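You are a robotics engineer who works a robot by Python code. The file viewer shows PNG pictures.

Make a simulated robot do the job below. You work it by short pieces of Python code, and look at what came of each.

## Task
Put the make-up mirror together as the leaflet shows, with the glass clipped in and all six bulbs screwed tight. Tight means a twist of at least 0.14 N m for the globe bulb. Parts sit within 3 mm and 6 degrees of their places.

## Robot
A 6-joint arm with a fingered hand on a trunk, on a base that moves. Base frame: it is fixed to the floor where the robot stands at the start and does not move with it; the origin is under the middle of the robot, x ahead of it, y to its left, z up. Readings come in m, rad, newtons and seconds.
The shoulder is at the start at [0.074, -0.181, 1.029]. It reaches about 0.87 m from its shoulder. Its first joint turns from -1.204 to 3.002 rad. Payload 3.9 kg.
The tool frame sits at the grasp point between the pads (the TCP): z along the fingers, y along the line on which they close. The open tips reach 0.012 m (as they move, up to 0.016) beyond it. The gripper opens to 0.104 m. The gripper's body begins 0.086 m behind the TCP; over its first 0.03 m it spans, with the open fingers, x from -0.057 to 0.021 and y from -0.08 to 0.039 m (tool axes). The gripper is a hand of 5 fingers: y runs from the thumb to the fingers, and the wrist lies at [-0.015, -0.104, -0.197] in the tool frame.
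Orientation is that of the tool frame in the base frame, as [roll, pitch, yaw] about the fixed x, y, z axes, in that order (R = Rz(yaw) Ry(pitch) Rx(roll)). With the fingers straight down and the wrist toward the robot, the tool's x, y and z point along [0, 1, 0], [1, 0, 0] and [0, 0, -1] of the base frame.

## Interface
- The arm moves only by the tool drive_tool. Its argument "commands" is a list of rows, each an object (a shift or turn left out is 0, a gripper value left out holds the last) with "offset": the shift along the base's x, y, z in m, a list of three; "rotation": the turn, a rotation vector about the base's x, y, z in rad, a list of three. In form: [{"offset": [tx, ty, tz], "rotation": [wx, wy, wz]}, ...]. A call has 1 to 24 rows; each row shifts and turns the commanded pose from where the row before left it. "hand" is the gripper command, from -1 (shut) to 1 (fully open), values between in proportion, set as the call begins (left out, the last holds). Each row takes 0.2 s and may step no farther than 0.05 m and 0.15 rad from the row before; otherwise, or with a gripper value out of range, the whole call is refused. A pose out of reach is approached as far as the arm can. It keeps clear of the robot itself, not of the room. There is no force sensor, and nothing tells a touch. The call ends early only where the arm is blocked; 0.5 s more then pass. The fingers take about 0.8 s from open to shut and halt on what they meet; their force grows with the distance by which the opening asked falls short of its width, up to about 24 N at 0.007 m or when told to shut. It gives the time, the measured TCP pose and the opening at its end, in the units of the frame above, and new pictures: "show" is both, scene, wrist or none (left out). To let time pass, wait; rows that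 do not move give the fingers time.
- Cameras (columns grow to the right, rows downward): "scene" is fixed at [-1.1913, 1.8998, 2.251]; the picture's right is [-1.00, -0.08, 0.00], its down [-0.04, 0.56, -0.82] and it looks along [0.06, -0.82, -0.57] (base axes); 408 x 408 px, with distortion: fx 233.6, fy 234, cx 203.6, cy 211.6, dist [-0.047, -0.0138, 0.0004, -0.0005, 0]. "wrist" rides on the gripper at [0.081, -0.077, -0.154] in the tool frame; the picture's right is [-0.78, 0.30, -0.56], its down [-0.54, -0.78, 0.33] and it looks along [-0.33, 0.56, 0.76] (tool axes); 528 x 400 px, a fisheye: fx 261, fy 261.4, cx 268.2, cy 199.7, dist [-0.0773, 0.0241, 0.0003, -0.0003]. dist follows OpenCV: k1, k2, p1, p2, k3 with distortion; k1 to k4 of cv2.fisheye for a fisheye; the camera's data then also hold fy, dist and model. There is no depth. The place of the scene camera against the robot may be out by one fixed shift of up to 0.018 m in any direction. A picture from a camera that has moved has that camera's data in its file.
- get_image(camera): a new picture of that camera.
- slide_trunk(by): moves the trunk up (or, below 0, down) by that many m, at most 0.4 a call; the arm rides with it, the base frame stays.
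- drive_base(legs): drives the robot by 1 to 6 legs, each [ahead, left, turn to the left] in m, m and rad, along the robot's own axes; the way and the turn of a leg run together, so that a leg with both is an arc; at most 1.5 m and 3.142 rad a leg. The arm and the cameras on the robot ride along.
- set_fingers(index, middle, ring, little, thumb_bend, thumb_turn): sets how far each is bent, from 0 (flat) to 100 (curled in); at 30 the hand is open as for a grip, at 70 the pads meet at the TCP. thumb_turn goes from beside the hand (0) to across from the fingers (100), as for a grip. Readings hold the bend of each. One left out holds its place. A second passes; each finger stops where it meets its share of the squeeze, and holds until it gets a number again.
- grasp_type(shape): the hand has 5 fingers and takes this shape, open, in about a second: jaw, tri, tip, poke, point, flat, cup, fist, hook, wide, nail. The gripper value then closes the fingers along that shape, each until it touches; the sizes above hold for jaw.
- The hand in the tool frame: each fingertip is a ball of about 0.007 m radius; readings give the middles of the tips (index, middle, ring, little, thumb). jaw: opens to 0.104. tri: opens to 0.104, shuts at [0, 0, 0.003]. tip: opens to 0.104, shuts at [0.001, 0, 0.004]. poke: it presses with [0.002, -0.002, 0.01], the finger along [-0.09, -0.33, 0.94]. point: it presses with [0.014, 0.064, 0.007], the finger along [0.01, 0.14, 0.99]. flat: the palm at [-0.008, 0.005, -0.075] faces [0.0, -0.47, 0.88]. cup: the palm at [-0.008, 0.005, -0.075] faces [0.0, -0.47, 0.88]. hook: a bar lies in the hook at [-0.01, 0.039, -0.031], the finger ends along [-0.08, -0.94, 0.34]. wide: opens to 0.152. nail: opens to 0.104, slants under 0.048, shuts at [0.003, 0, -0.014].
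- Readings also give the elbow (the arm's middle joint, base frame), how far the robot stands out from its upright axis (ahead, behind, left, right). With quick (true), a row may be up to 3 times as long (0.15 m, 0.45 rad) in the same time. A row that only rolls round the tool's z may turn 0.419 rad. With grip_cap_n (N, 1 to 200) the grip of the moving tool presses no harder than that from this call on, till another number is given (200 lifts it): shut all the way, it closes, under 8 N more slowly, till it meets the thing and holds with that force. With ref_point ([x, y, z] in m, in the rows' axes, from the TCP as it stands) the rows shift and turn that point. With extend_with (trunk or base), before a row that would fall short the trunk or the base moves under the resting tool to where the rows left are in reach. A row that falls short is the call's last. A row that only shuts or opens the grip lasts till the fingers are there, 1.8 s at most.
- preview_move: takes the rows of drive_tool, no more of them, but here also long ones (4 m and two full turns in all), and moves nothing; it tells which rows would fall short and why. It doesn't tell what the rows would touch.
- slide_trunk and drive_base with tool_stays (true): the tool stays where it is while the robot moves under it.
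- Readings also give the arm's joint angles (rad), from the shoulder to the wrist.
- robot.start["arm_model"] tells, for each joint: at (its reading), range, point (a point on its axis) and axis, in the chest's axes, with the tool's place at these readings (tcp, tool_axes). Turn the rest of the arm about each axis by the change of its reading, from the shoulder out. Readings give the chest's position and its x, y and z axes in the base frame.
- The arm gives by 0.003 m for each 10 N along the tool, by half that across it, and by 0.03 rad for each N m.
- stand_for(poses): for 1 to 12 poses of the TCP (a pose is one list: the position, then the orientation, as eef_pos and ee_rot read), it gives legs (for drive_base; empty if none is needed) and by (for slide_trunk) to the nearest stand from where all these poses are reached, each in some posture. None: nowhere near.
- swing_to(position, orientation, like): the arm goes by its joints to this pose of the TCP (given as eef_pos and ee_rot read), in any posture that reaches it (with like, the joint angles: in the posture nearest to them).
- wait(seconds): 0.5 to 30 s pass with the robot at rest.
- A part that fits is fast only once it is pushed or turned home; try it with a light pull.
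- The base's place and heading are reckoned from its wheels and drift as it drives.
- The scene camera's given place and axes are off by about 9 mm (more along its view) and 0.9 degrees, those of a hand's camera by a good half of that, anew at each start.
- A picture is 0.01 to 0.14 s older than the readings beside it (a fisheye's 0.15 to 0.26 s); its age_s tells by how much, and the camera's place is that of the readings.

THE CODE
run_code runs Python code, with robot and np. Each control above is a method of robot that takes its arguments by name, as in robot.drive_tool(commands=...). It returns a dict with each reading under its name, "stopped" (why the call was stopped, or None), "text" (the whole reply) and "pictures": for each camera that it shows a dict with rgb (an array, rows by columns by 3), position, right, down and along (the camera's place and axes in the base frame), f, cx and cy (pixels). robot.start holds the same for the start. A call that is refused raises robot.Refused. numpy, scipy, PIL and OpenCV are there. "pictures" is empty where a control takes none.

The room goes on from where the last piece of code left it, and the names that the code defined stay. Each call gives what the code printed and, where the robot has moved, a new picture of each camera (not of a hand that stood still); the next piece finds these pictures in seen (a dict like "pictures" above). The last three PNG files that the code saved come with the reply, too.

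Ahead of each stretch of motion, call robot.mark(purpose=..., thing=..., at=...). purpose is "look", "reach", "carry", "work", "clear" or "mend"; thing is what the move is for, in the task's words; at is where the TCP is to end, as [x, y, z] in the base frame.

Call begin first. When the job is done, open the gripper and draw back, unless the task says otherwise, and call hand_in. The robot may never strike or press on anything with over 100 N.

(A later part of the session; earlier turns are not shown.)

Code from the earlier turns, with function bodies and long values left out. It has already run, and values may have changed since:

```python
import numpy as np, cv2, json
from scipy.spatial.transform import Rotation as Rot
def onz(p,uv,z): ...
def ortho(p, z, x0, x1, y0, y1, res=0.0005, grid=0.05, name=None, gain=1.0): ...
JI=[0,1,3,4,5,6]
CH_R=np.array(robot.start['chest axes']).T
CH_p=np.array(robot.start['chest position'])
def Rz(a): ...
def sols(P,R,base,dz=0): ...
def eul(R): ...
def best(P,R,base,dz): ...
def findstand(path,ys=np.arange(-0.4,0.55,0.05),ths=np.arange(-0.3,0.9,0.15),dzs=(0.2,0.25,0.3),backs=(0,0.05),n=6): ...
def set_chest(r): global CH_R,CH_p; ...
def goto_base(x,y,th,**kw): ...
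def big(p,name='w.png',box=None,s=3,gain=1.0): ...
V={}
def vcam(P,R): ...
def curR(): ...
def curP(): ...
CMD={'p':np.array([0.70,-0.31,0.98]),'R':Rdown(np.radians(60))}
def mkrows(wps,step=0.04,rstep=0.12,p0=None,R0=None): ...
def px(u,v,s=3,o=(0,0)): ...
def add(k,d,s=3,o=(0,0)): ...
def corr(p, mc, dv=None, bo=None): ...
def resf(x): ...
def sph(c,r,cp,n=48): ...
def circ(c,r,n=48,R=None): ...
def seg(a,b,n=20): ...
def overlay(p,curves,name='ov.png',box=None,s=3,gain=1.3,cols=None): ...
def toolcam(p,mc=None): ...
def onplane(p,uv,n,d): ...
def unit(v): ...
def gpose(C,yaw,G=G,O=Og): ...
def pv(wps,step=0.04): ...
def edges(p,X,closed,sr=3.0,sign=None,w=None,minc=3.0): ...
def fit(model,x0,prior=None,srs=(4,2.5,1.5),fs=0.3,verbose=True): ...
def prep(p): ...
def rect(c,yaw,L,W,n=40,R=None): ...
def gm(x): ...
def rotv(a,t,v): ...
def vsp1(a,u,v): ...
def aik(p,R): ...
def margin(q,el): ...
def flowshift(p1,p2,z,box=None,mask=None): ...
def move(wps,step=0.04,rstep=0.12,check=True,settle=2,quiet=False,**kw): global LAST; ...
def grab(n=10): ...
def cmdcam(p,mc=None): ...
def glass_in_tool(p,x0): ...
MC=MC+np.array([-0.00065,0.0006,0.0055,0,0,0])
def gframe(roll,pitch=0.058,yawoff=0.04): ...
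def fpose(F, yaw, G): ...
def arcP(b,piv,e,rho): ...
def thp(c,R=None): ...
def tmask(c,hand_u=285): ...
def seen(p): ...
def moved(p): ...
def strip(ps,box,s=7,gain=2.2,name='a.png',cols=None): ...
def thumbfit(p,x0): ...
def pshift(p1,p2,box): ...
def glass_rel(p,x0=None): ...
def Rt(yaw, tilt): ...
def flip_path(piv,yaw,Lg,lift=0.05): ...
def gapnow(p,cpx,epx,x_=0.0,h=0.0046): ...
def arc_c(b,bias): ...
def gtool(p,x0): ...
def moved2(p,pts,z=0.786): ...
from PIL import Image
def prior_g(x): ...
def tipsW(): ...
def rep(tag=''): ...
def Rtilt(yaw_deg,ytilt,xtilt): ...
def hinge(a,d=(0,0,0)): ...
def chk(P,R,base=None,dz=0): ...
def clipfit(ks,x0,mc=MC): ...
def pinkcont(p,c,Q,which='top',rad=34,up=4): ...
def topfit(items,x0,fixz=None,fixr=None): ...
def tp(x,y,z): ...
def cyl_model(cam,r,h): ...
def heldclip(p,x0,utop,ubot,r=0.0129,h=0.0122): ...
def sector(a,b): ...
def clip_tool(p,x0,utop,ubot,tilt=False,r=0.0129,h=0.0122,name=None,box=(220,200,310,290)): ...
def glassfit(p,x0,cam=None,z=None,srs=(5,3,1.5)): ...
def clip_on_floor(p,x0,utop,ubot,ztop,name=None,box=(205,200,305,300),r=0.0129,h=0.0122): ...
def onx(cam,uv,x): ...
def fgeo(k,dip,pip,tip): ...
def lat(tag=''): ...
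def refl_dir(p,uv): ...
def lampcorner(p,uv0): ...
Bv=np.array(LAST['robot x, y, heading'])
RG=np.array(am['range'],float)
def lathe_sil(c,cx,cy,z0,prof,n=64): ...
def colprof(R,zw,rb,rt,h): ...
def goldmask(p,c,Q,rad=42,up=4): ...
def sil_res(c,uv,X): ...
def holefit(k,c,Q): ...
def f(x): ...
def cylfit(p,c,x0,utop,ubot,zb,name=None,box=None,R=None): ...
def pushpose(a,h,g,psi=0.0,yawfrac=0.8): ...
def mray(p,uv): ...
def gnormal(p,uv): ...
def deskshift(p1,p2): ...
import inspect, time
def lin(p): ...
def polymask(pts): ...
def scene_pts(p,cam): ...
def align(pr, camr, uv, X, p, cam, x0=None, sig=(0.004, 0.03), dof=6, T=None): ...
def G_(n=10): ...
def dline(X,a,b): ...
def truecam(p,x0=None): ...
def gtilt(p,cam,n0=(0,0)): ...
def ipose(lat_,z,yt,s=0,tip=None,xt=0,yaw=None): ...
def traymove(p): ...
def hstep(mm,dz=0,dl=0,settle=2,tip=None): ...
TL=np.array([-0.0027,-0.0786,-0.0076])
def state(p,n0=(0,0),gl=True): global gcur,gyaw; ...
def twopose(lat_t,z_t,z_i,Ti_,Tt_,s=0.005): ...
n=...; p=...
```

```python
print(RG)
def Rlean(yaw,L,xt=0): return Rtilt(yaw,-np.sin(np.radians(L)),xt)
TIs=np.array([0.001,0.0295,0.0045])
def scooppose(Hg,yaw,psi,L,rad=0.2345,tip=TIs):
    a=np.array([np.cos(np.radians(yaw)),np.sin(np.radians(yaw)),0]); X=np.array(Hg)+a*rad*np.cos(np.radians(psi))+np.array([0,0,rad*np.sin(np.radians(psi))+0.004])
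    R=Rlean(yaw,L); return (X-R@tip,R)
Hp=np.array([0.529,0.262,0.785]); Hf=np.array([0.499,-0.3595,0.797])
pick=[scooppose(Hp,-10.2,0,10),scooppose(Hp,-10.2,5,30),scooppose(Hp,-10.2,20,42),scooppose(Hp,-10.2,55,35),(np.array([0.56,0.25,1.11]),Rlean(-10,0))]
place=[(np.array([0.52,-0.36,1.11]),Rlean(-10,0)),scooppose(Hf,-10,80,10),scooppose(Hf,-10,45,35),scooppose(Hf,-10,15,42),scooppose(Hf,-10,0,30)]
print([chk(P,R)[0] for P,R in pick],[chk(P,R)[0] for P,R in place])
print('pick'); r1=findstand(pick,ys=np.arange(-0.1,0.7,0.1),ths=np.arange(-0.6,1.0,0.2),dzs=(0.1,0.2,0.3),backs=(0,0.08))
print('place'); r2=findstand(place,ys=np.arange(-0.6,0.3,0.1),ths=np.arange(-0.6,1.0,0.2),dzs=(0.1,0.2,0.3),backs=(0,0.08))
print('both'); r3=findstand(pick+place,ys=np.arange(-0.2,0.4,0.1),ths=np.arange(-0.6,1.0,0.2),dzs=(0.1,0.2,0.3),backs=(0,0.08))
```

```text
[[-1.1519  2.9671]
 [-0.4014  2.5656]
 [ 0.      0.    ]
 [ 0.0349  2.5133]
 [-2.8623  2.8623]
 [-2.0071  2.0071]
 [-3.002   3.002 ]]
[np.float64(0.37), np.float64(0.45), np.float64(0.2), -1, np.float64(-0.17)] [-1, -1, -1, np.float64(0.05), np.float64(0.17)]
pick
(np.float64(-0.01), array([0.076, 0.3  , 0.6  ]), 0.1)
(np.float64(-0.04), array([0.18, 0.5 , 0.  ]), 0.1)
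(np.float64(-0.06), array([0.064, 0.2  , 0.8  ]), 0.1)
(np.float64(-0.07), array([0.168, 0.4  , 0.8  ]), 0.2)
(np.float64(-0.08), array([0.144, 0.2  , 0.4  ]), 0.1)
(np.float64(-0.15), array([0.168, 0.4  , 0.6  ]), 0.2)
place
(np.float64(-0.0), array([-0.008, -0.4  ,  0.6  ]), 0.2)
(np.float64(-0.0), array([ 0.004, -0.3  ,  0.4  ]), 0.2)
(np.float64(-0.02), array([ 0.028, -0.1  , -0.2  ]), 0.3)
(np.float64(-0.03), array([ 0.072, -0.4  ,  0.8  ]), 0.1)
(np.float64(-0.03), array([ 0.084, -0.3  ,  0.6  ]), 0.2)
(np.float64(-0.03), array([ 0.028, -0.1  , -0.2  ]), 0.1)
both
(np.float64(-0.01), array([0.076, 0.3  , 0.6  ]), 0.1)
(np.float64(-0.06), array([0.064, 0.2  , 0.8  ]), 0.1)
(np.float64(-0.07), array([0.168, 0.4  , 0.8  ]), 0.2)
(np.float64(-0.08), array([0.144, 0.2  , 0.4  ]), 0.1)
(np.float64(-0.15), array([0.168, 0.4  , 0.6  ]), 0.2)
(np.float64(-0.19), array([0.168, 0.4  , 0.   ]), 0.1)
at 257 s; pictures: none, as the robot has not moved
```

```python
print(CH_p,CH_R)
np.set_printoptions(precision=2,suppress=True,linewidth=160)
for nm,path,base,dz in (('pick now',pick,Bv,None),('pick b',pick,(0.076,0.3,0.6),0.1),('place b',place,(0.004,-0.3,0.4),0.2)):
    print(nm)
    for P,R in path:
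        s=sols(P,R,np.array(base),0 if dz is None else dz)
        print('  ',P,[(round(float(margin(q,el)),2),q[JI],el) for q,el in s if margin(q,el)>-0.5 and q[5]<0][:2])
```

```text
[-0.0332 -0.0065  1.3161] [[ 1.      0.0015  0.0047]
 [-0.0015  1.     -0.0035]
 [-0.0047  0.0034  1.    ]]
pick now
   [0.73 0.22 0.8 ] [(0.37, array([ 0.34,  0.19,  1.22, -0.23, -1.32,  1.09]), array([0.42, 0.03, 1.02]))]
   [0.74 0.22 0.83] [(0.45, array([ 0.51,  0.32,  1.1 ,  0.18, -1.55,  0.96]), array([0.48, 0.04, 1.06]))]
   [0.73 0.23 0.89] [(0.2, array([ 0.61,  0.4 ,  1.12,  0.4 , -1.81,  0.95]), array([0.51, 0.05, 1.08]))]
   [0.64 0.24 1.  ] []
   [0.56 0.25 1.11] [(-0.17, array([ 0.5 , -0.39,  2.05, -1.08, -1.97,  0.49]), array([0.29, 0.18, 1.06]))]
pick b
   [0.73 0.22 0.8 ] [(-0.01, array([ 0.56,  0.25,  0.49, -0.12, -0.69,  0.76]), array([0.39, 0.19, 1.16]))]
   [0.74 0.22 0.83] []
   [0.73 0.23 0.89] []
   [0.64 0.24 1.  ] [(0.13, array([ 0.4 ,  0.41,  1.51,  0.37, -1.88,  0.74]), array([0.38, 0.12, 1.15]))]
   [0.56 0.25 1.11] [(0.15, array([ 0.11,  0.07,  2.26, -0.38, -1.86,  0.58]), array([0.25, 0.17, 1.09]))]
place b
   [ 0.52 -0.36  1.11] [(-0.0, array([ 0.13, -0.11,  1.86, -0.44, -1.42,  0.49]), array([ 0.13, -0.41,  1.19]))]
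   [ 0.51 -0.36  1.04] [(0.07, array([ 0.14, -0.04,  1.68, -0.29, -1.42,  0.55]), array([ 0.14, -0.43,  1.19]))]
   [ 0.64 -0.39  0.99] []
   [ 0.7  -0.4   0.88] []
   [ 0.71 -0.4   0.82] []
at 257 s; pictures: none, as the robot has not moved
```

```python
def fs(path,ys,ths,dzs=(0.035,),backs=(0,0.05,0.1,0.15),n=5):
    res=[]
    for by in ys:
      for back in backs:
        for th in ths:
          base=(0.13+0.12*by-back,by,th)
          for dz in dzs:
            m=9
            for P,R in path:
                m=min(m,best(P,R,base,dz)[0])
                if m<-0.3: m=-1; break
            res.append((round(float(m),2),np.round(base,3),dz))
    res.sort(key=lambda r:-r[0])
    for r in res[:n]: print(r)
    return res
t0=time.time()
def mkp(H,lst): return [scooppose(H,-10.2,a,b) for a,b in lst]
for lst in ([(0,10),(5,30),(20,42),(50,30)],[(0,10),(5,30),(20,35),(55,20)],[(0,10),(5,30),(20,30),(65,10),(88,0)]):
    print(lst); fs(mkp(Hp,lst),np.arange(0.0,0.7,0.1),np.arange(-0.6,1.1,0.2))
    print(' place'); fs(mkp(Hf,lst),np.arange(-0.6,0.2,0.1),np.arange(-0.6,1.1,0.2),n=3)
print(time.time()-t0)
```

```text
[(0, 10), (5, 30), (20, 42), (50, 30)]
(0.32, array([0.05, 0.2 , 1.  ]), 0.035)
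(0.32, array([0.12, 0.3 , 0.8 ]), 0.035)
(0.31, array([0.13, 0.4 , 0.6 ]), 0.035)
(0.27, array([0.19, 0.5 , 0.4 ]), 0.035)
(0.26, array([0.07, 0.3 , 0.8 ]), 0.035)
 place
(0.32, array([ 0.12, -0.1 ,  0.4 ]), 0.035)
(0.28, array([ 0.04, -0.3 ,  0.8 ]), 0.035)
(0.15, array([ 0.06, -0.2 ,  0.6 ]), 0.035)
[(0, 10), (5, 30), (20, 35), (55, 20)]
(0.36, array([0.05, 0.2 , 1.  ]), 0.035)
(0.33, array([0.07, 0.3 , 0.8 ]), 0.035)
(0.32, array([0.14, 0.5 , 0.4 ]), 0.035)
(0.3, array([0.2, 0.6, 0.2]), 0.035)
(0.24, array([0.1, 0.2, 1. ]), 0.035)
 place
(0.19, array([ 0.06, -0.2 ,  0.6 ]), 0.035)
(0.08, array([ 0.04, -0.3 ,  0.6 ]), 0.035)
(0.08, array([ 0.11, -0.2 ,  0.4 ]), 0.035)
[(0, 10), (5, 30), (20, 30), (65, 10), (88, 0)]
(0.05, array([0.07, 0.3 , 0.8 ]), 0.035)
(0.03, array([0.05, 0.2 , 1.  ]), 0.035)
(-0.11, array([0.1, 0.2, 1. ]), 0.035)
(-0.11, array([0.13, 0.4 , 0.4 ]), 0.035)
(-0.2, array([0.09, 0.1 , 1.  ]), 0.035)
 place
(0.0, array([ 0.02, -0.5 ,  1.  ]), 0.035)
(-0.01, array([ 0.04, -0.3 ,  0.6 ]), 0.035)
(-0.06, array([ 0.03, -0.4 ,  0.8 ]), 0.035)
7.864945650100708
at 257 s; pictures: none, as the robot has not moved
```

```python
def mkp2(H,lst,yaw=-100.2): return [scooppose(H,yaw,a,b,rad=0.1445) for a,b in lst]
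Hp2=np.array([0.659,0.326,0.785]); Hf2=np.array([0.6243,-0.3104,0.797])
lst=[(0,10),(5,30),(20,35),(60,30),(88,0)]
pk=mkp2(Hp2,lst)+[(np.array([0.66,0.30,1.02]),Rlean(-100,0))]
pl=[(np.array([0.63,-0.31,1.02]),Rlean(-100,0))]+mkp2(Hf2,[(88,0),(60,30),(20,35),(3,15)])
print('now',[float(chk(P,R)[0]) for P,R in pk],[float(chk(P,R)[0]) for P,R in pl])
for P,R in pk: print(P,[(round(float(margin(q,el)),2),q[JI]) for q,el in sols(P,R,Bv,0) if q[5]<0 and margin(q,el)>-0.6][:2])
fs(pk,np.arange(0.0,0.8,0.1),np.arange(-0.6,1.3,0.2),dzs=(0.035,-0.05)); print('place')
fs(pl,np.arange(-0.7,0.3,0.1),np.arange(-0.6,1.3,0.2),dzs=(0.035,-0.05)); print('both')
_=fs(pk+pl,np.arange(-0.3,0.5,0.1),np.arange(-0.6,1.3,0.2),dzs=(0.035,))
```

```text
now [0.03, 0.11, 0.06, -1.0, -1.0, -1.0] [-1.0, -1.0, -1.0, -1.0, -1.0]
[0.64 0.21 0.8 ] [(0.03, array([ 0.43,  0.06,  1.14, -0.18, -1.98,  2.6 ]))]
[0.64 0.21 0.82] [(0.11, array([ 0.19,  0.18,  1.6 ,  0.13, -1.9 ,  2.66]))]
[0.64 0.21 0.86] [(0.06, array([ 0.17,  0.23,  1.75,  0.23, -1.95,  2.71]))]
[0.65 0.28 0.93] []
[0.66 0.35 0.94] []
[0.66 0.3  1.02] []
(0.08, array([0.16, 0.7 , 0.  ]), 0.035)
(0.07, array([ 0.16,  0.7 , -0.2 ]), -0.05)
(0.05, array([0.15, 0.6 , 0.  ]), 0.035)
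(0.04, array([ 0.21,  0.7 , -0.2 ]), 0.035)
(0.04, array([0.11, 0.7 , 0.  ]), -0.05)
place
(0.07, array([0.14, 0.1 , 0.  ]), 0.035)
(0.06, array([ 0.14,  0.1 , -0.2 ]), -0.05)
(0.04, array([ 0.07, -0.1 ,  0.  ]), 0.035)
(0.04, array([ 0.13, -0.  ,  0.  ]), 0.035)
(0.04, array([0.09, 0.1 , 0.  ]), -0.05)
both
(-1.0, array([ 0.09, -0.3 , -0.6 ]), 0.035)
(-1.0, array([ 0.09, -0.3 , -0.4 ]), 0.035)
(-1.0, array([ 0.09, -0.3 , -0.2 ]), 0.035)
(-1.0, array([ 0.09, -0.3 ,  0.  ]), 0.035)
(-1.0, array([ 0.09, -0.3 ,  0.2 ]), 0.035)
at 257 s; pictures: none, as the robot has not moved
```

```python
def Rs(yaw,L,X=0):
    # lean L: hand tips toward the finger side; X: turn about tool y (deg, + = index side up)
    return Rlean(yaw,L)@Rot.from_euler('y',np.radians(X)).as_matrix()
print(Rs(-100,0,20)[:,0], Rs(80,0,-20)[:,0])
def sp(Hg,yaw,psi,L,X=0,rad=0.1445,tip=TIs):
    a=np.array([np.cos(np.radians(yaw)),np.sin(np.radians(yaw)),0]); Xb=np.array(Hg)+a*rad*np.cos(np.radians(psi))+np.array([0,0,rad*np.sin(np.radians(psi))+0.004])
    R=Rs(yaw,L,X); return (Xb-R@tip,R)
Hp3=np.array([0.623,0.115,0.785]); Hf3=np.array([0.5997,-0.4496,0.797])
for nm,H,Hq,yw,sg,Xm in (('right',Hp2,Hf2,-100.2,1,12),('right',Hp2,Hf2,-100.2,1,25),('left',Hp3,Hf3,79.8,-1,25)):
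    lst=[(0,10,0),(5,30,Xm*0.5),(20,35,Xm),(60,30,Xm),(88,0,Xm)]
    pk=[sp(H,yw,a,b,sg*c) for a,b,c in lst]+[(H+np.array([0,0,0.235]),Rs(yw,0,sg*Xm))]
    pl=[(Hq+np.array([0,0,0.2]),Rs(yw,0,sg*Xm))]+[sp(Hq,yw,a,b,sg*c) for a,b,c in [(88,0,Xm),(60,30,Xm),(20,35,Xm),(3,15,Xm)]]
    print(nm,Xm,'pick'); fs(pk,np.arange(0.0,0.8,0.1),np.arange(-0.6,1.3,0.2),dzs=(0.035,),n=4); print(' place')
    fs(pl,np.arange(-0.7,0.3,0.1),np.arange(-0.6,1.3,0.2),dzs=(0.035,),n=4)
```

```text
[ 0.93 -0.16  0.34] [-0.93  0.16 -0.34]
right 12 pick
(0.09, array([0.21, 0.7 , 0.  ]), 0.035)
(0.09, array([0.16, 0.7 , 0.  ]), 0.035)
(0.08, array([0.1, 0.6, 0.2]), 0.035)
(0.07, array([0.09, 0.5 , 0.2 ]), 0.035)
 place
(0.22, array([ 0.03, -0.  ,  0.2 ]), 0.035)
(0.21, array([0.14, 0.1 , 0.  ]), 0.035)
(0.2, array([0.15, 0.2 , 0.2 ]), 0.035)
(0.19, array([ 0.02, -0.1 ,  0.2 ]), 0.035)
right 25 pick
(0.16, array([0.1, 0.6, 0.2]), 0.035)
(0.15, array([0.16, 0.7 , 0.2 ]), 0.035)
(0.11, array([0.04, 0.5 , 0.4 ]), 0.035)
(0.1, array([0.09, 0.5 , 0.4 ]), 0.035)
 place
(0.3, array([-0.02, -0.  ,  0.4 ]), 0.035)
(0.3, array([0.09, 0.1 , 0.2 ]), 0.035)
(0.3, array([0.15, 0.2 , 0.  ]), 0.035)
(0.29, array([-0.03, -0.1 ,  0.4 ]), 0.035)
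left 25 pick
(0.26, array([0.08, 0.  , 1.  ]), 0.035)
(0.26, array([0.04, 0.1 , 0.8 ]), 0.035)
(0.19, array([0.05, 0.2 , 0.6 ]), 0.035)
(0.16, array([0.07, 0.3 , 0.4 ]), 0.035)
 place
(0.45, array([ 0.03, -0.  ,  0.2 ]), 0.035)
(0.41, array([-0.04, -0.2 ,  0.4 ]), 0.035)
(0.34, array([ 0.02, -0.1 ,  0.2 ]), 0.035)
(0.33, array([-0.06, -0.3 ,  0.6 ]), 0.035)
at 257 s; pictures: none, as the robot has not moved
```

```python
for k in range(1,12):
    p=V[k]; print(k,np.round(p['position'],3),np.round(p['along'],2))
for k in (63,64,65,66,67,68,69,89,93):
    p=V[k]; print(k,np.round(p['position'],3),np.round(p['along'],2))
big(V[89],'a.png',s=2.5,gain=1.4); big(V[3],'b.png',s=2.5,gain=1.4); big(V[65],'c.png',s=2.5,gain=1.4)
```

```text
1 [ 0.48 -0.12  1.52] [ 0.63 -0.14 -0.76]
2 [ 0.59 -0.34  1.13] [ 0.56  0.32 -0.76]
3 [ 0.61 -0.03  1.11] [ 0.61  0.21 -0.76]
4 [0.61 0.16 1.09] [ 0.48  0.43 -0.76]
5 [0.61 0.16 1.09] [ 0.48  0.43 -0.76]
6 [0.61 0.16 1.09] [ 0.48  0.43 -0.76]
7 [0.61 0.16 1.09] [ 0.48  0.43 -0.76]
8 [0.56 0.19 0.97] [ 0.56  0.35 -0.75]
9 [0.56 0.19 0.95] [ 0.57  0.35 -0.75]
10 [0.56 0.19 0.94] [ 0.56  0.35 -0.75]
11 [0.56 0.19 0.94] [ 0.56  0.35 -0.75]
63 [0.6  0.11 0.97] [ 0.45  0.55 -0.7 ]
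64 [0.47 0.14 0.96] [ 0.45  0.55 -0.7 ]
65 [0.45 0.14 1.  ] [ 0.43  0.48 -0.76]
66 [0.46 0.1  0.97] [ 0.38  0.52 -0.77]
67 [0.46 0.1  0.95] [ 0.38  0.52 -0.77]
68 [0.51 0.12 0.98] [ 0.38  0.52 -0.77]
69 [0.72 0.13 0.95] [ 0.49  0.43 -0.76]
89 [0.81 0.04 1.  ] [ 0.55 -0.34 -0.76]
93 [0.67 0.15 0.98] [ 0.52  0.36 -0.78]
at 257 s; pictures: a.png, b.png, c.png
```

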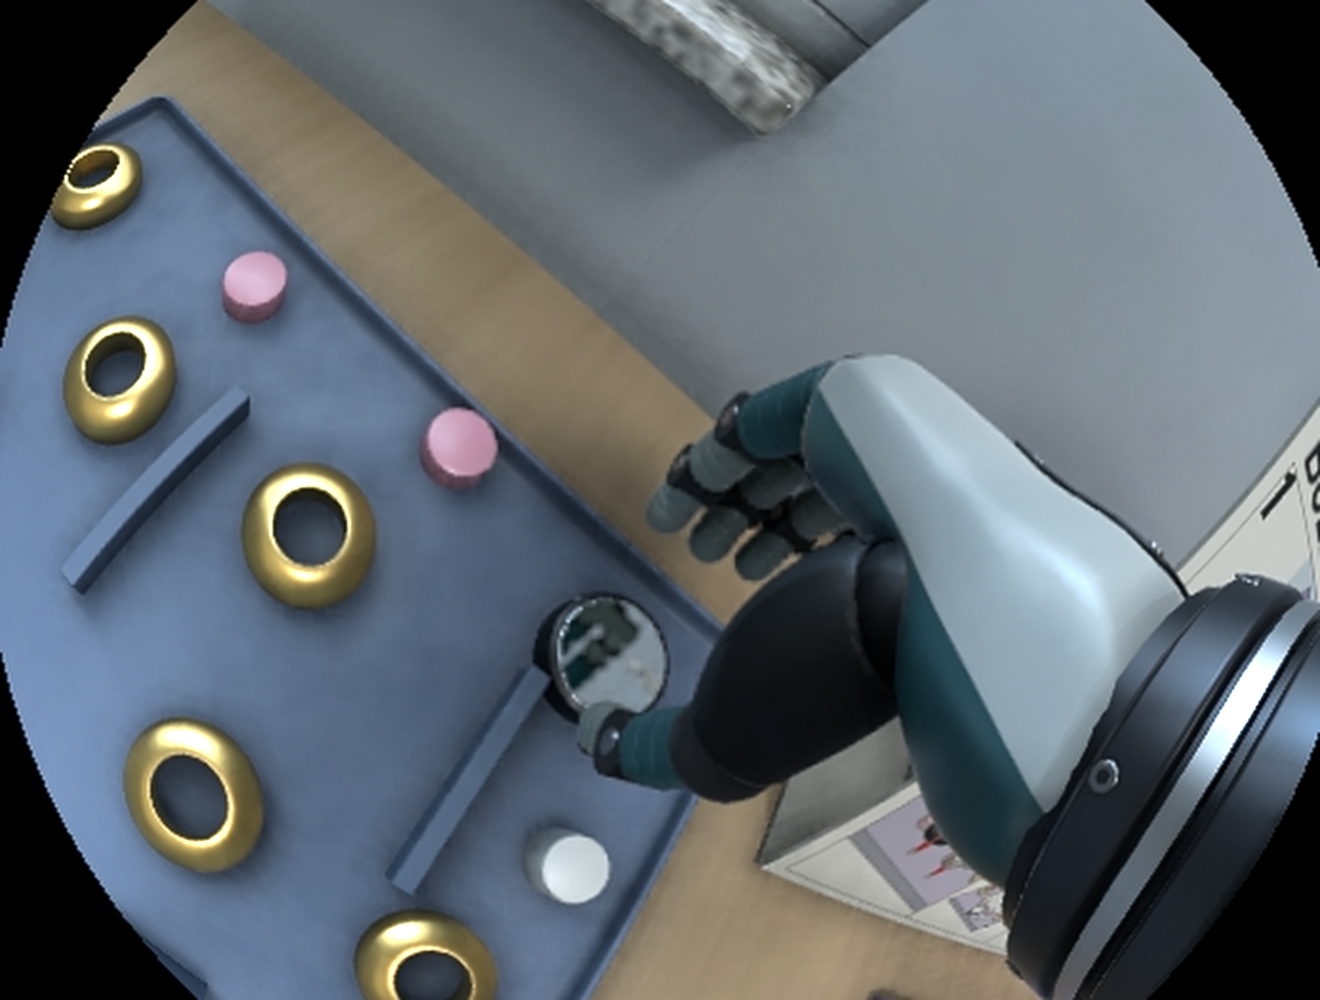

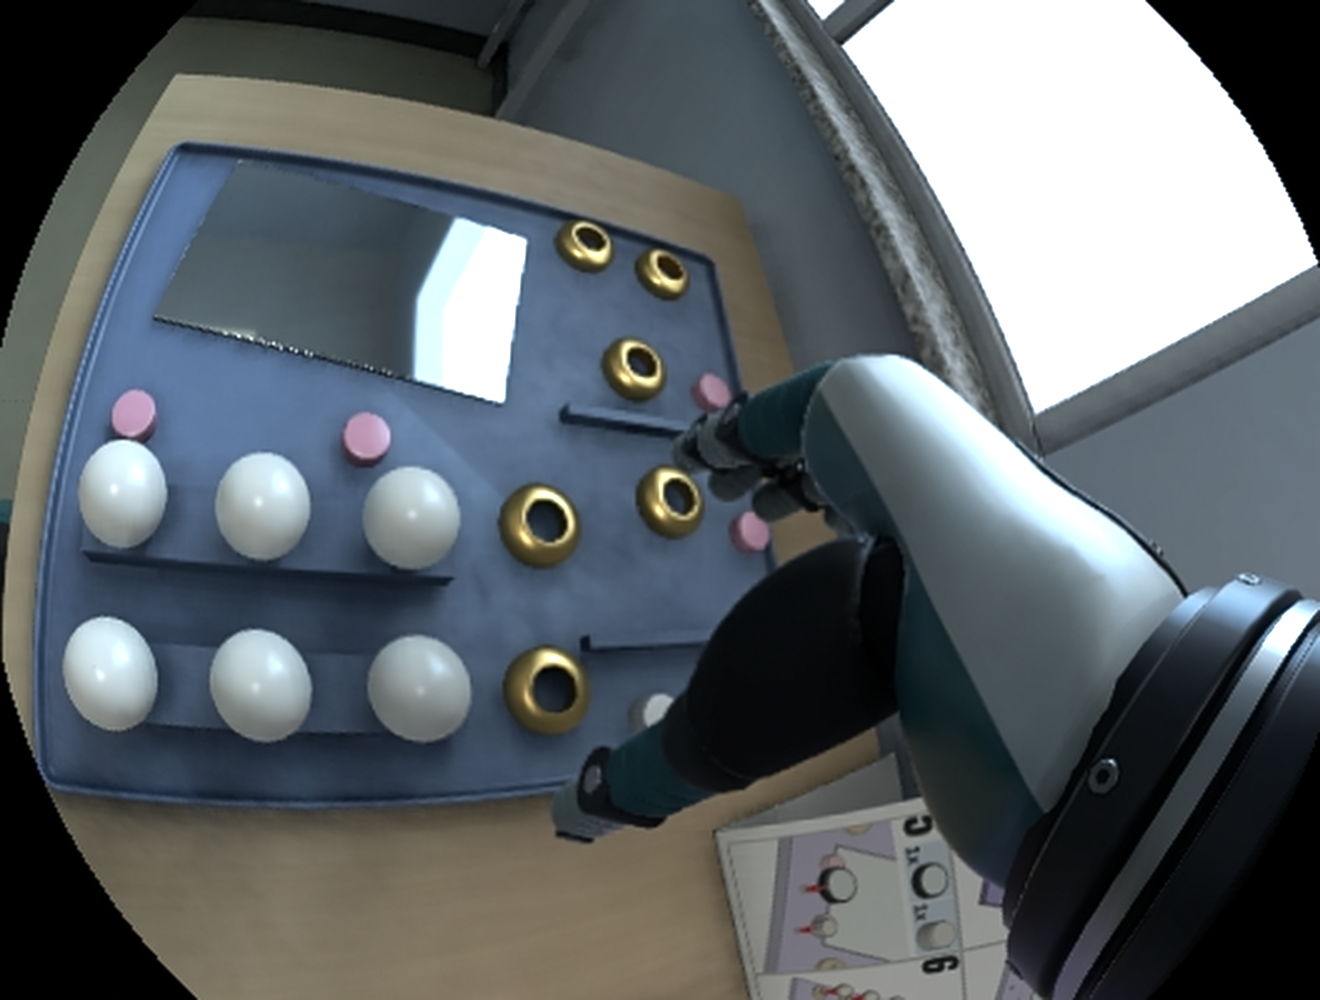

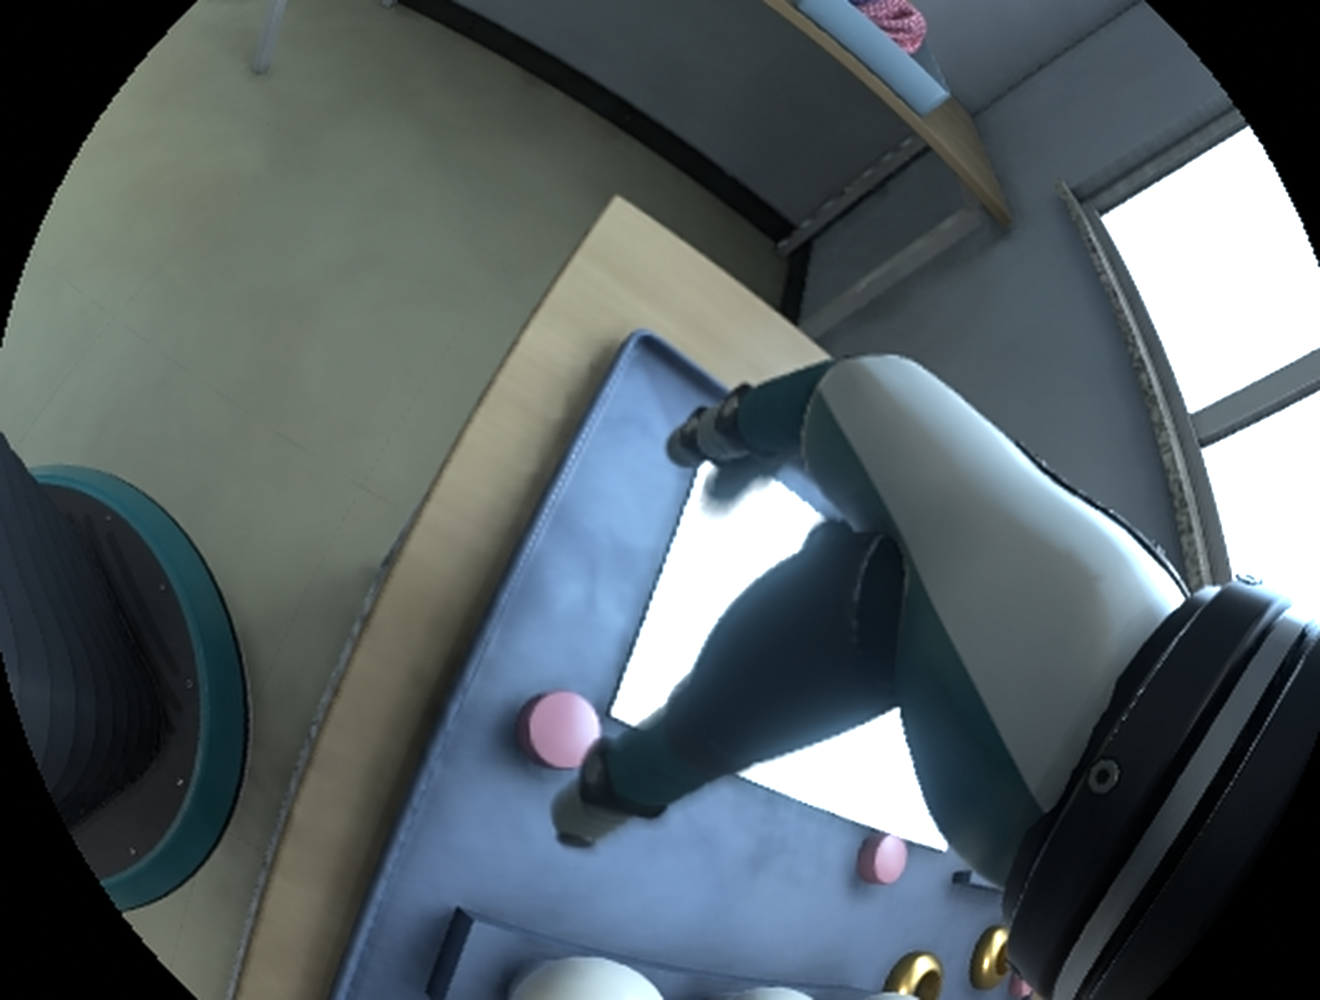

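```python
np.set_printoptions(precision=4,suppress=True,linewidth=160)
ims=[]
for k in (3,5,68):
    c=corr(V[k],MC); ims.append(ortho(c,0.7975,0.48,0.84,0.0,0.22,res=0.0004,grid=0.02,gain=1.6))
Image.fromarray(np.hstack(ims)).save('o.png')
p=V[140]; xb_=onz(p['cam'],[(327,388)],0.797); print(xb_)
ortho(p['cam'],0.797,0.62,0.86,0.06,0.28,res=0.0003,grid=0.02,gain=1.6,name='a.png')
```

```text
[[0.7165 0.1313 0.797 ]]
at 257 s; pictures: o.png, a.png
```

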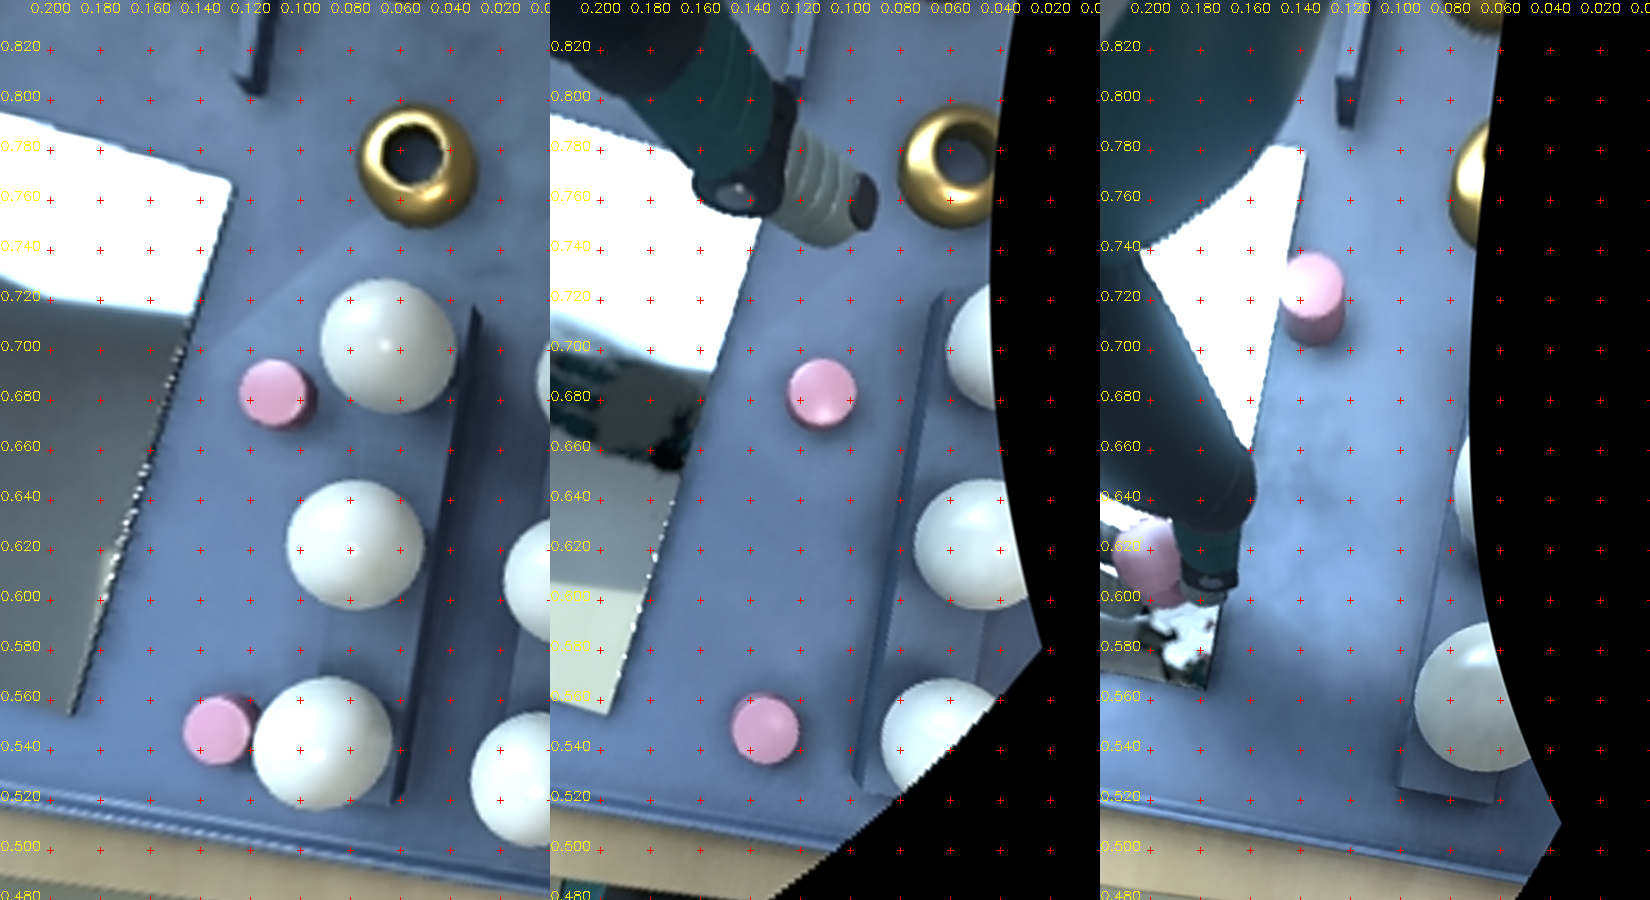

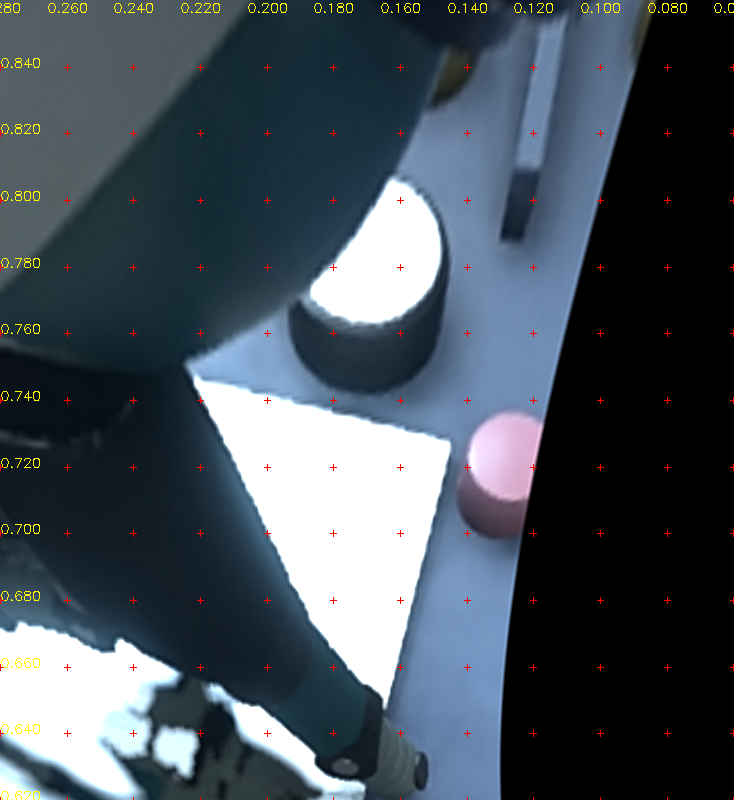

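```python
np.set_printoptions(precision=3,suppress=True,linewidth=160)
Hp3=np.array([0.6165,0.083,0.785])
def pkpath(Xm=25,H=Hp3,yw=79.8):
    lst=[(0,10,0),(5,30,Xm*0.3),(20,35,Xm*0.7),(40,33,Xm),(60,28,Xm),(88,0,Xm)]
    return [sp(H,yw,a,b,-c) for a,b,c in lst]+[(H+np.array([0,0.03,0.235]),Rs(yw,0,-Xm))]
for Xm in (15,25,35):
    print(Xm,[float(chk(P,R)[0]) for P,R in pkpath(Xm)])
for P,R in pkpath(25): print(P,chk(P,R)[1][JI] if chk(P,R)[1] is not None else None)
Bp=[(np.array([0.696,0.125,0.796]),Rs(80,8,-8)),(np.array([0.738,0.118,0.796]),Rs(80,8,-8)),(np.array([0.655,0.29,0.80]),Rs(78,10,0))]
print([float(chk(P,R)[0]) for P,R in Bp])
_=fs(pkpath(25),np.arange(-0.1,0.25,0.05),np.arange(0.6,1.25,0.1),dzs=(0.0,0.035),backs=(0,0.03,0.06,0.09),n=8)
Hf3=np.array([0.5997,-0.4496,0.797])
def plpath(Xm=25,yw=80): return [(Hf3+np.array([0,0.02,0.2]),Rs(yw,0,-Xm))]+[sp(Hf3,yw,a,b,-c) for a,b,c in [(88,0,Xm),(60,28,Xm),(20,35,Xm),(3,15,Xm)]]
print('place'); _=fs(plpath(25),np.arange(-0.15,0.15,0.05),np.arange(0.0,0.55,0.1),dzs=(0.0,0.035),backs=(0,0.03,0.06,0.09),n=8)
```

```text
15 [0.47, 0.34, 0.23, 0.14, 0.13, -1.0, -1.0]
25 [0.47, 0.32, 0.23, 0.21, 0.2, -1.0, -1.0]
35 [0.47, 0.29, 0.16, 0.1, 0.2, -1.0, -1.0]
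[0.638 0.197 0.799] [ 0.02  0.4   1.68  0.6  -1.27 -0.44]
[0.638 0.202 0.82 ] [ 0.23  0.18  1.55  0.14 -1.62 -0.55]
[0.636 0.196 0.859] [ 0.23  0.09  1.65 -0.1  -1.71 -0.68]
[0.631 0.17  0.902] [ 0.14  0.09  1.89 -0.16 -1.76 -0.77]
[0.624 0.131 0.932] [-0.    0.27  2.14  0.04 -1.81 -0.64]
[0.611 0.059 0.938] None
[0.617 0.113 1.02 ] None
[0.67, 0.71, 0.36]
(0.32, array([0.04, 0.  , 0.9 ]), 0.0)
(0.31, array([ 0.064, -0.05 ,  1.1  ]), 0.035)
(0.3, array([ 0.064, -0.05 ,  1.   ]), 0.0)
(0.29, array([ 0.088, -0.1  ,  1.2  ]), 0.035)
(0.28, array([ 0.088, -0.1  ,  1.1  ]), 0.0)
(0.28, array([0.04, 0.  , 1.  ]), 0.035)
(0.27, array([0.07, 0.  , 1.  ]), 0.035)
(0.27, array([0.046, 0.05 , 0.8  ]), 0.0)
place
(0.44, array([ 0.034, -0.05 ,  0.2  ]), 0.035)
(0.44, array([0.07, 0.  , 0.1 ]), 0.0)
(0.44, array([0.04, 0.  , 0.1 ]), 0.0)
(0.44, array([0.136, 0.05 , 0.   ]), 0.035)
(0.43, array([0.07, 0.  , 0.1 ]), 0.035)
(0.43, array([0.04, 0.  , 0.1 ]), 0.035)
(0.43, array([0.106, 0.05 , 0.   ]), 0.0)
(0.43, array([0.106, 0.05 , 0.   ]), 0.035)
at 257 s; pictures: none, as the robot has not moved
```

```python
print([float(chk(P,R,(0.05,0,0.95))[0]) for P,R in Bp+pkpath(25)])
robot.mark(purpose='clear',thing='glass',at=[0.66,0.25,0.84])
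move([(CMD['p']+np.array([0,0,0.03]),CMD['R'])],settle=0,quiet=True)
move([(np.array([0.70,0.255,0.84]),Rs(79,8,-8))],step=0.025,settle=0,hand=-0.95,grip_cap_n=10)
robot.mark(purpose='reach',thing='clip',at=[0.696,0.125,0.796])
LAST=goto_base(0.05,0.0,0.95); CMD['p']=curP(); CMD['R']=curR(); Bv=np.array(LAST['robot x, y, heading']); set_chest(LAST)
p=G_(); rep(); big(p,'w.png',s=2.5,gain=1.3)
```

```text
[0.68, 0.44, 0.11, 0.54, 0.45, 0.38, 0.35, 0.3, 0.24, 0.28]
t 258.4 pos [0.7   0.258 0.84 ] err [-0.5  2.9  0. ] rot [-4.5  1.   3.2] gap 0.0731 q [ 0.25  0.31  1.56  0.43 -1.3  -0.52]
t 260.3 stopped None pos [0.612 0.2   0.84 ] rot [-2.997  0.137  2.995] gap 0.0134 q [ 0.25  0.32  0.    1.56  0.43 -1.3  -0.52] bend [66.0, 93.0, 95.0, 96.0, 61.0, 100.0]
base [0.0484, -0.0032, 0.951] [0.55, 0.32, 0.291, 0.398]
 t 260.3 tcp [0.612 0.2   0.84 ] cmd [0.612 0.2   0.84 ] ytilt -0.1427/-0.1427 bend [66.0, 93.0, 95.0, 96.0, 61.0, 100.0]
   tool idx [0.001 0.011 0.005] mid [-0.009 -0.004 -0.049] ring [-0.026 -0.006 -0.056] th [-0.    -0.021  0.003]
   world idx [0.613 0.209 0.834] mid [0.614 0.202 0.89 ] ring [0.63  0.199 0.899] th [0.609 0.178 0.84 ] d 0.0322
at 261 s; pictures: scene, wrist, w.png
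```

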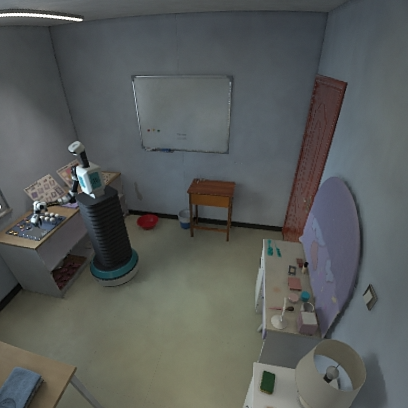

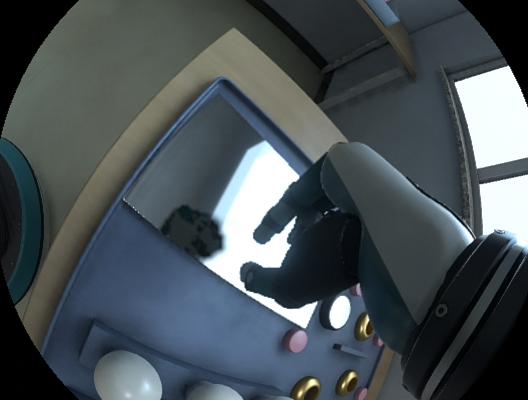

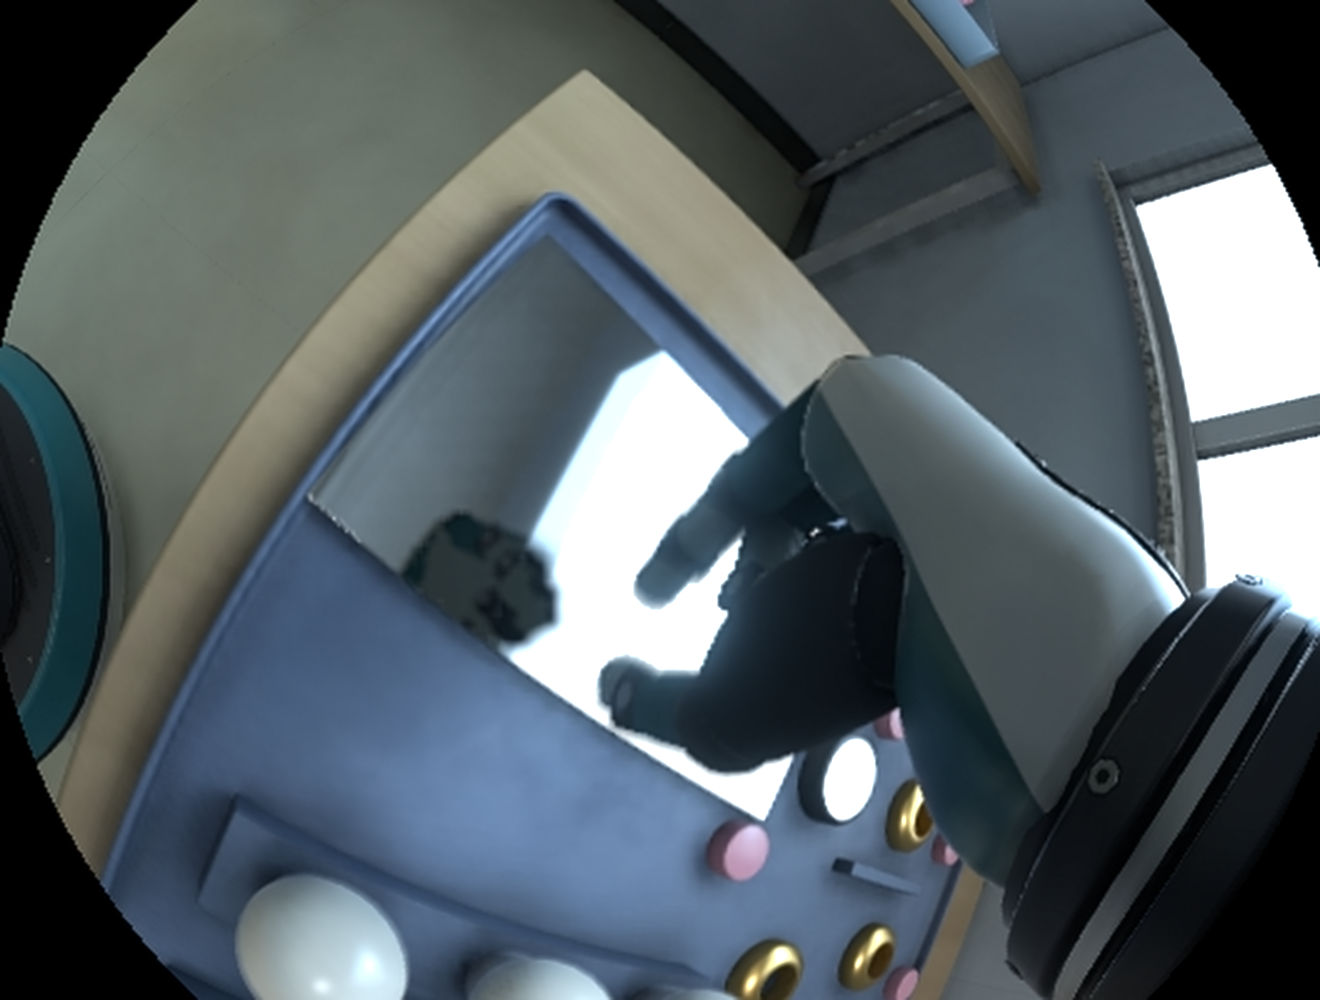

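```python
np.set_printoptions(precision=4,suppress=True,linewidth=160)
c=cmdcam(p); print(p['k'],p['position'])
xg,_=glassfit(p,[0.641,0.237,0,np.radians(-13.6)],cam=c,z=0.7893,srs=(10,5,2,1.5)); print(xg[:2],np.degrees(xg[3]))
print('B',onz(c,[(740/2.5,849/2.5)],0.797),'knob',onz(c,[(850/2.5,778/2.5)],0.801))
print('rack base',onz(c,[(236/2.5,795/2.5),(460/2.5,897/2.5),(690/2.5,966/2.5)],0.7852))
print('desk corner',onz(c,[(585/2.5,68/2.5)],0.783))
overlay(c,rect(np.array([xg[0],xg[1],0.7893]),xg[3],0.228,0.138),'a.png',box=(40,60,400,400),s=3.5)
ortho(c,0.7852,0.48,0.84,0.02,0.36,res=0.0004,grid=0.02,gain=1.6,name='o.png')
```

```text
152 [0.5015 0.1612 0.991 ]
fit n 101 med px 0.265 inl 0.74
[0.6375 0.2391] -13.776655702412613
B [[0.7181 0.1303 0.797 ]] knob [[0.7775 0.1724 0.801 ]]
rack base [[0.5236 0.1014 0.7852]
 [0.6066 0.0893 0.7852]
 [0.7233 0.0659 0.7852]]
desk corner [[0.5165 0.45   0.783 ]]
at 261 s; pictures: a.png, o.png
```

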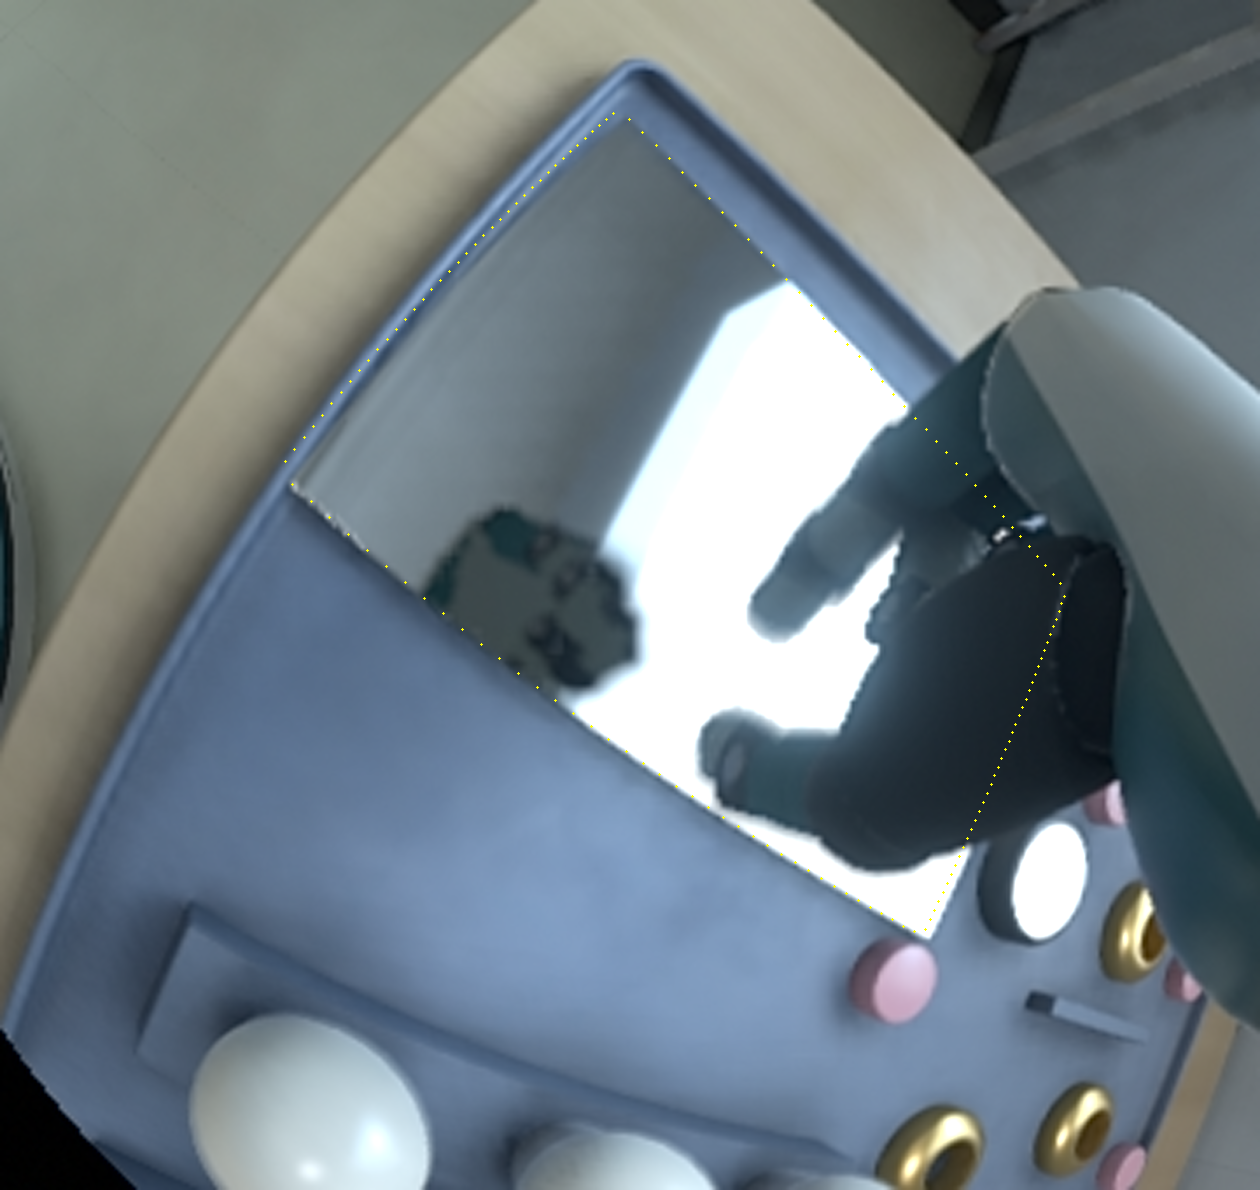

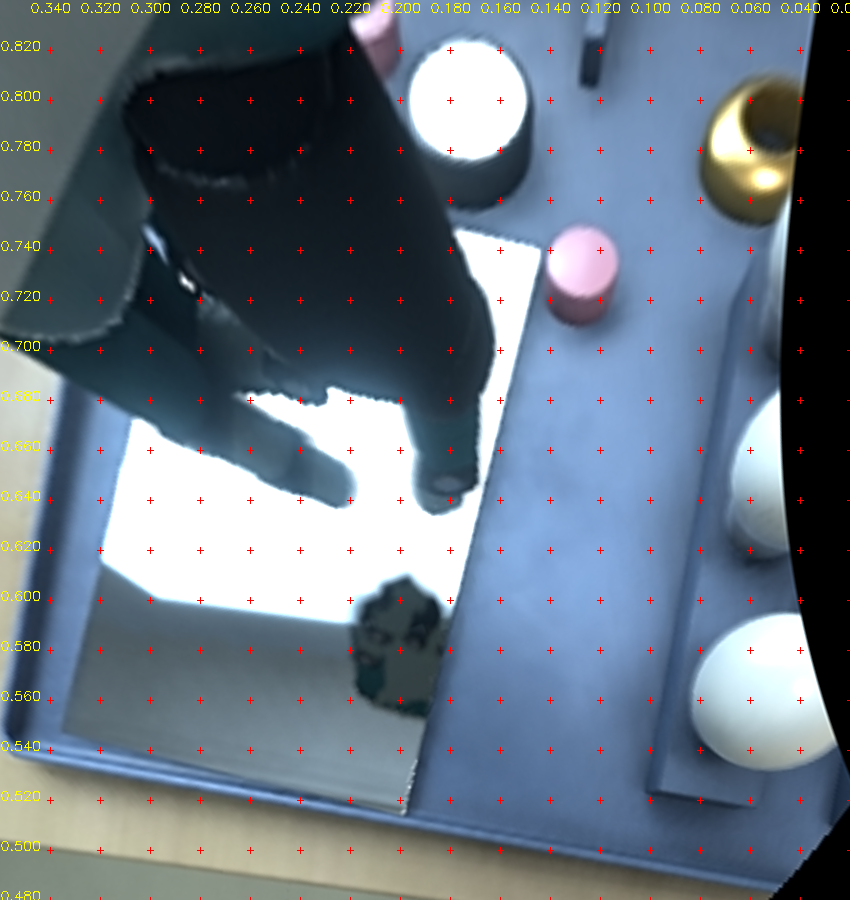

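```python
AXt=Rz(np.radians(-10.2))[:,0]; LYt=Rz(np.radians(-10.2))[:,1]
Bc=np.array([0.720,0.129,0]); Rb=Rs(80,15,-20)
def bp(s,z): X=Bc+AXt*s-LYt*0.003; X[2]=z; return X
robot.mark(purpose='work',thing='clip',at=[float(v) for v in bp(0.019,0.799)])
move([(bp(-0.040,0.825),Rb),(bp(-0.030,0.799),Rb,0.015)],step=0.03,settle=1,hand=-1,grip_cap_n=8)
p=G_(); rep(); big(p,'w.png',s=2.5,gain=1.3)
```

```text
t 262.5 pos [0.6893 0.1308 0.8   ] err [-0.6 -0.6  1. ] rot [ 3.8 -1.6  0.4] gap 0.0001 q [ 0.26  0.4   1.33  0.35 -1.1  -0.69]
 t 262.5 tcp [0.6893 0.1308 0.8   ] cmd [0.6899 0.1314 0.799 ] ytilt -0.2549/-0.2588 bend [68.0, 95.0, 97.0, 98.0, 70.0, 100.0]
   tool idx [0.0007 0.0055 0.0045] mid [-0.0086 -0.004  -0.0507] ring [-0.0258 -0.0072 -0.0597] th [-0.0009 -0.0065  0.0039]
   world idx [0.6909 0.1348 0.7943] mid [0.6817 0.1413 0.8499] ring [0.6947 0.1396 0.8646] th [0.6902 0.1234 0.7984] d 0.0121
at 263 s; pictures: scene, wrist, w.png
```

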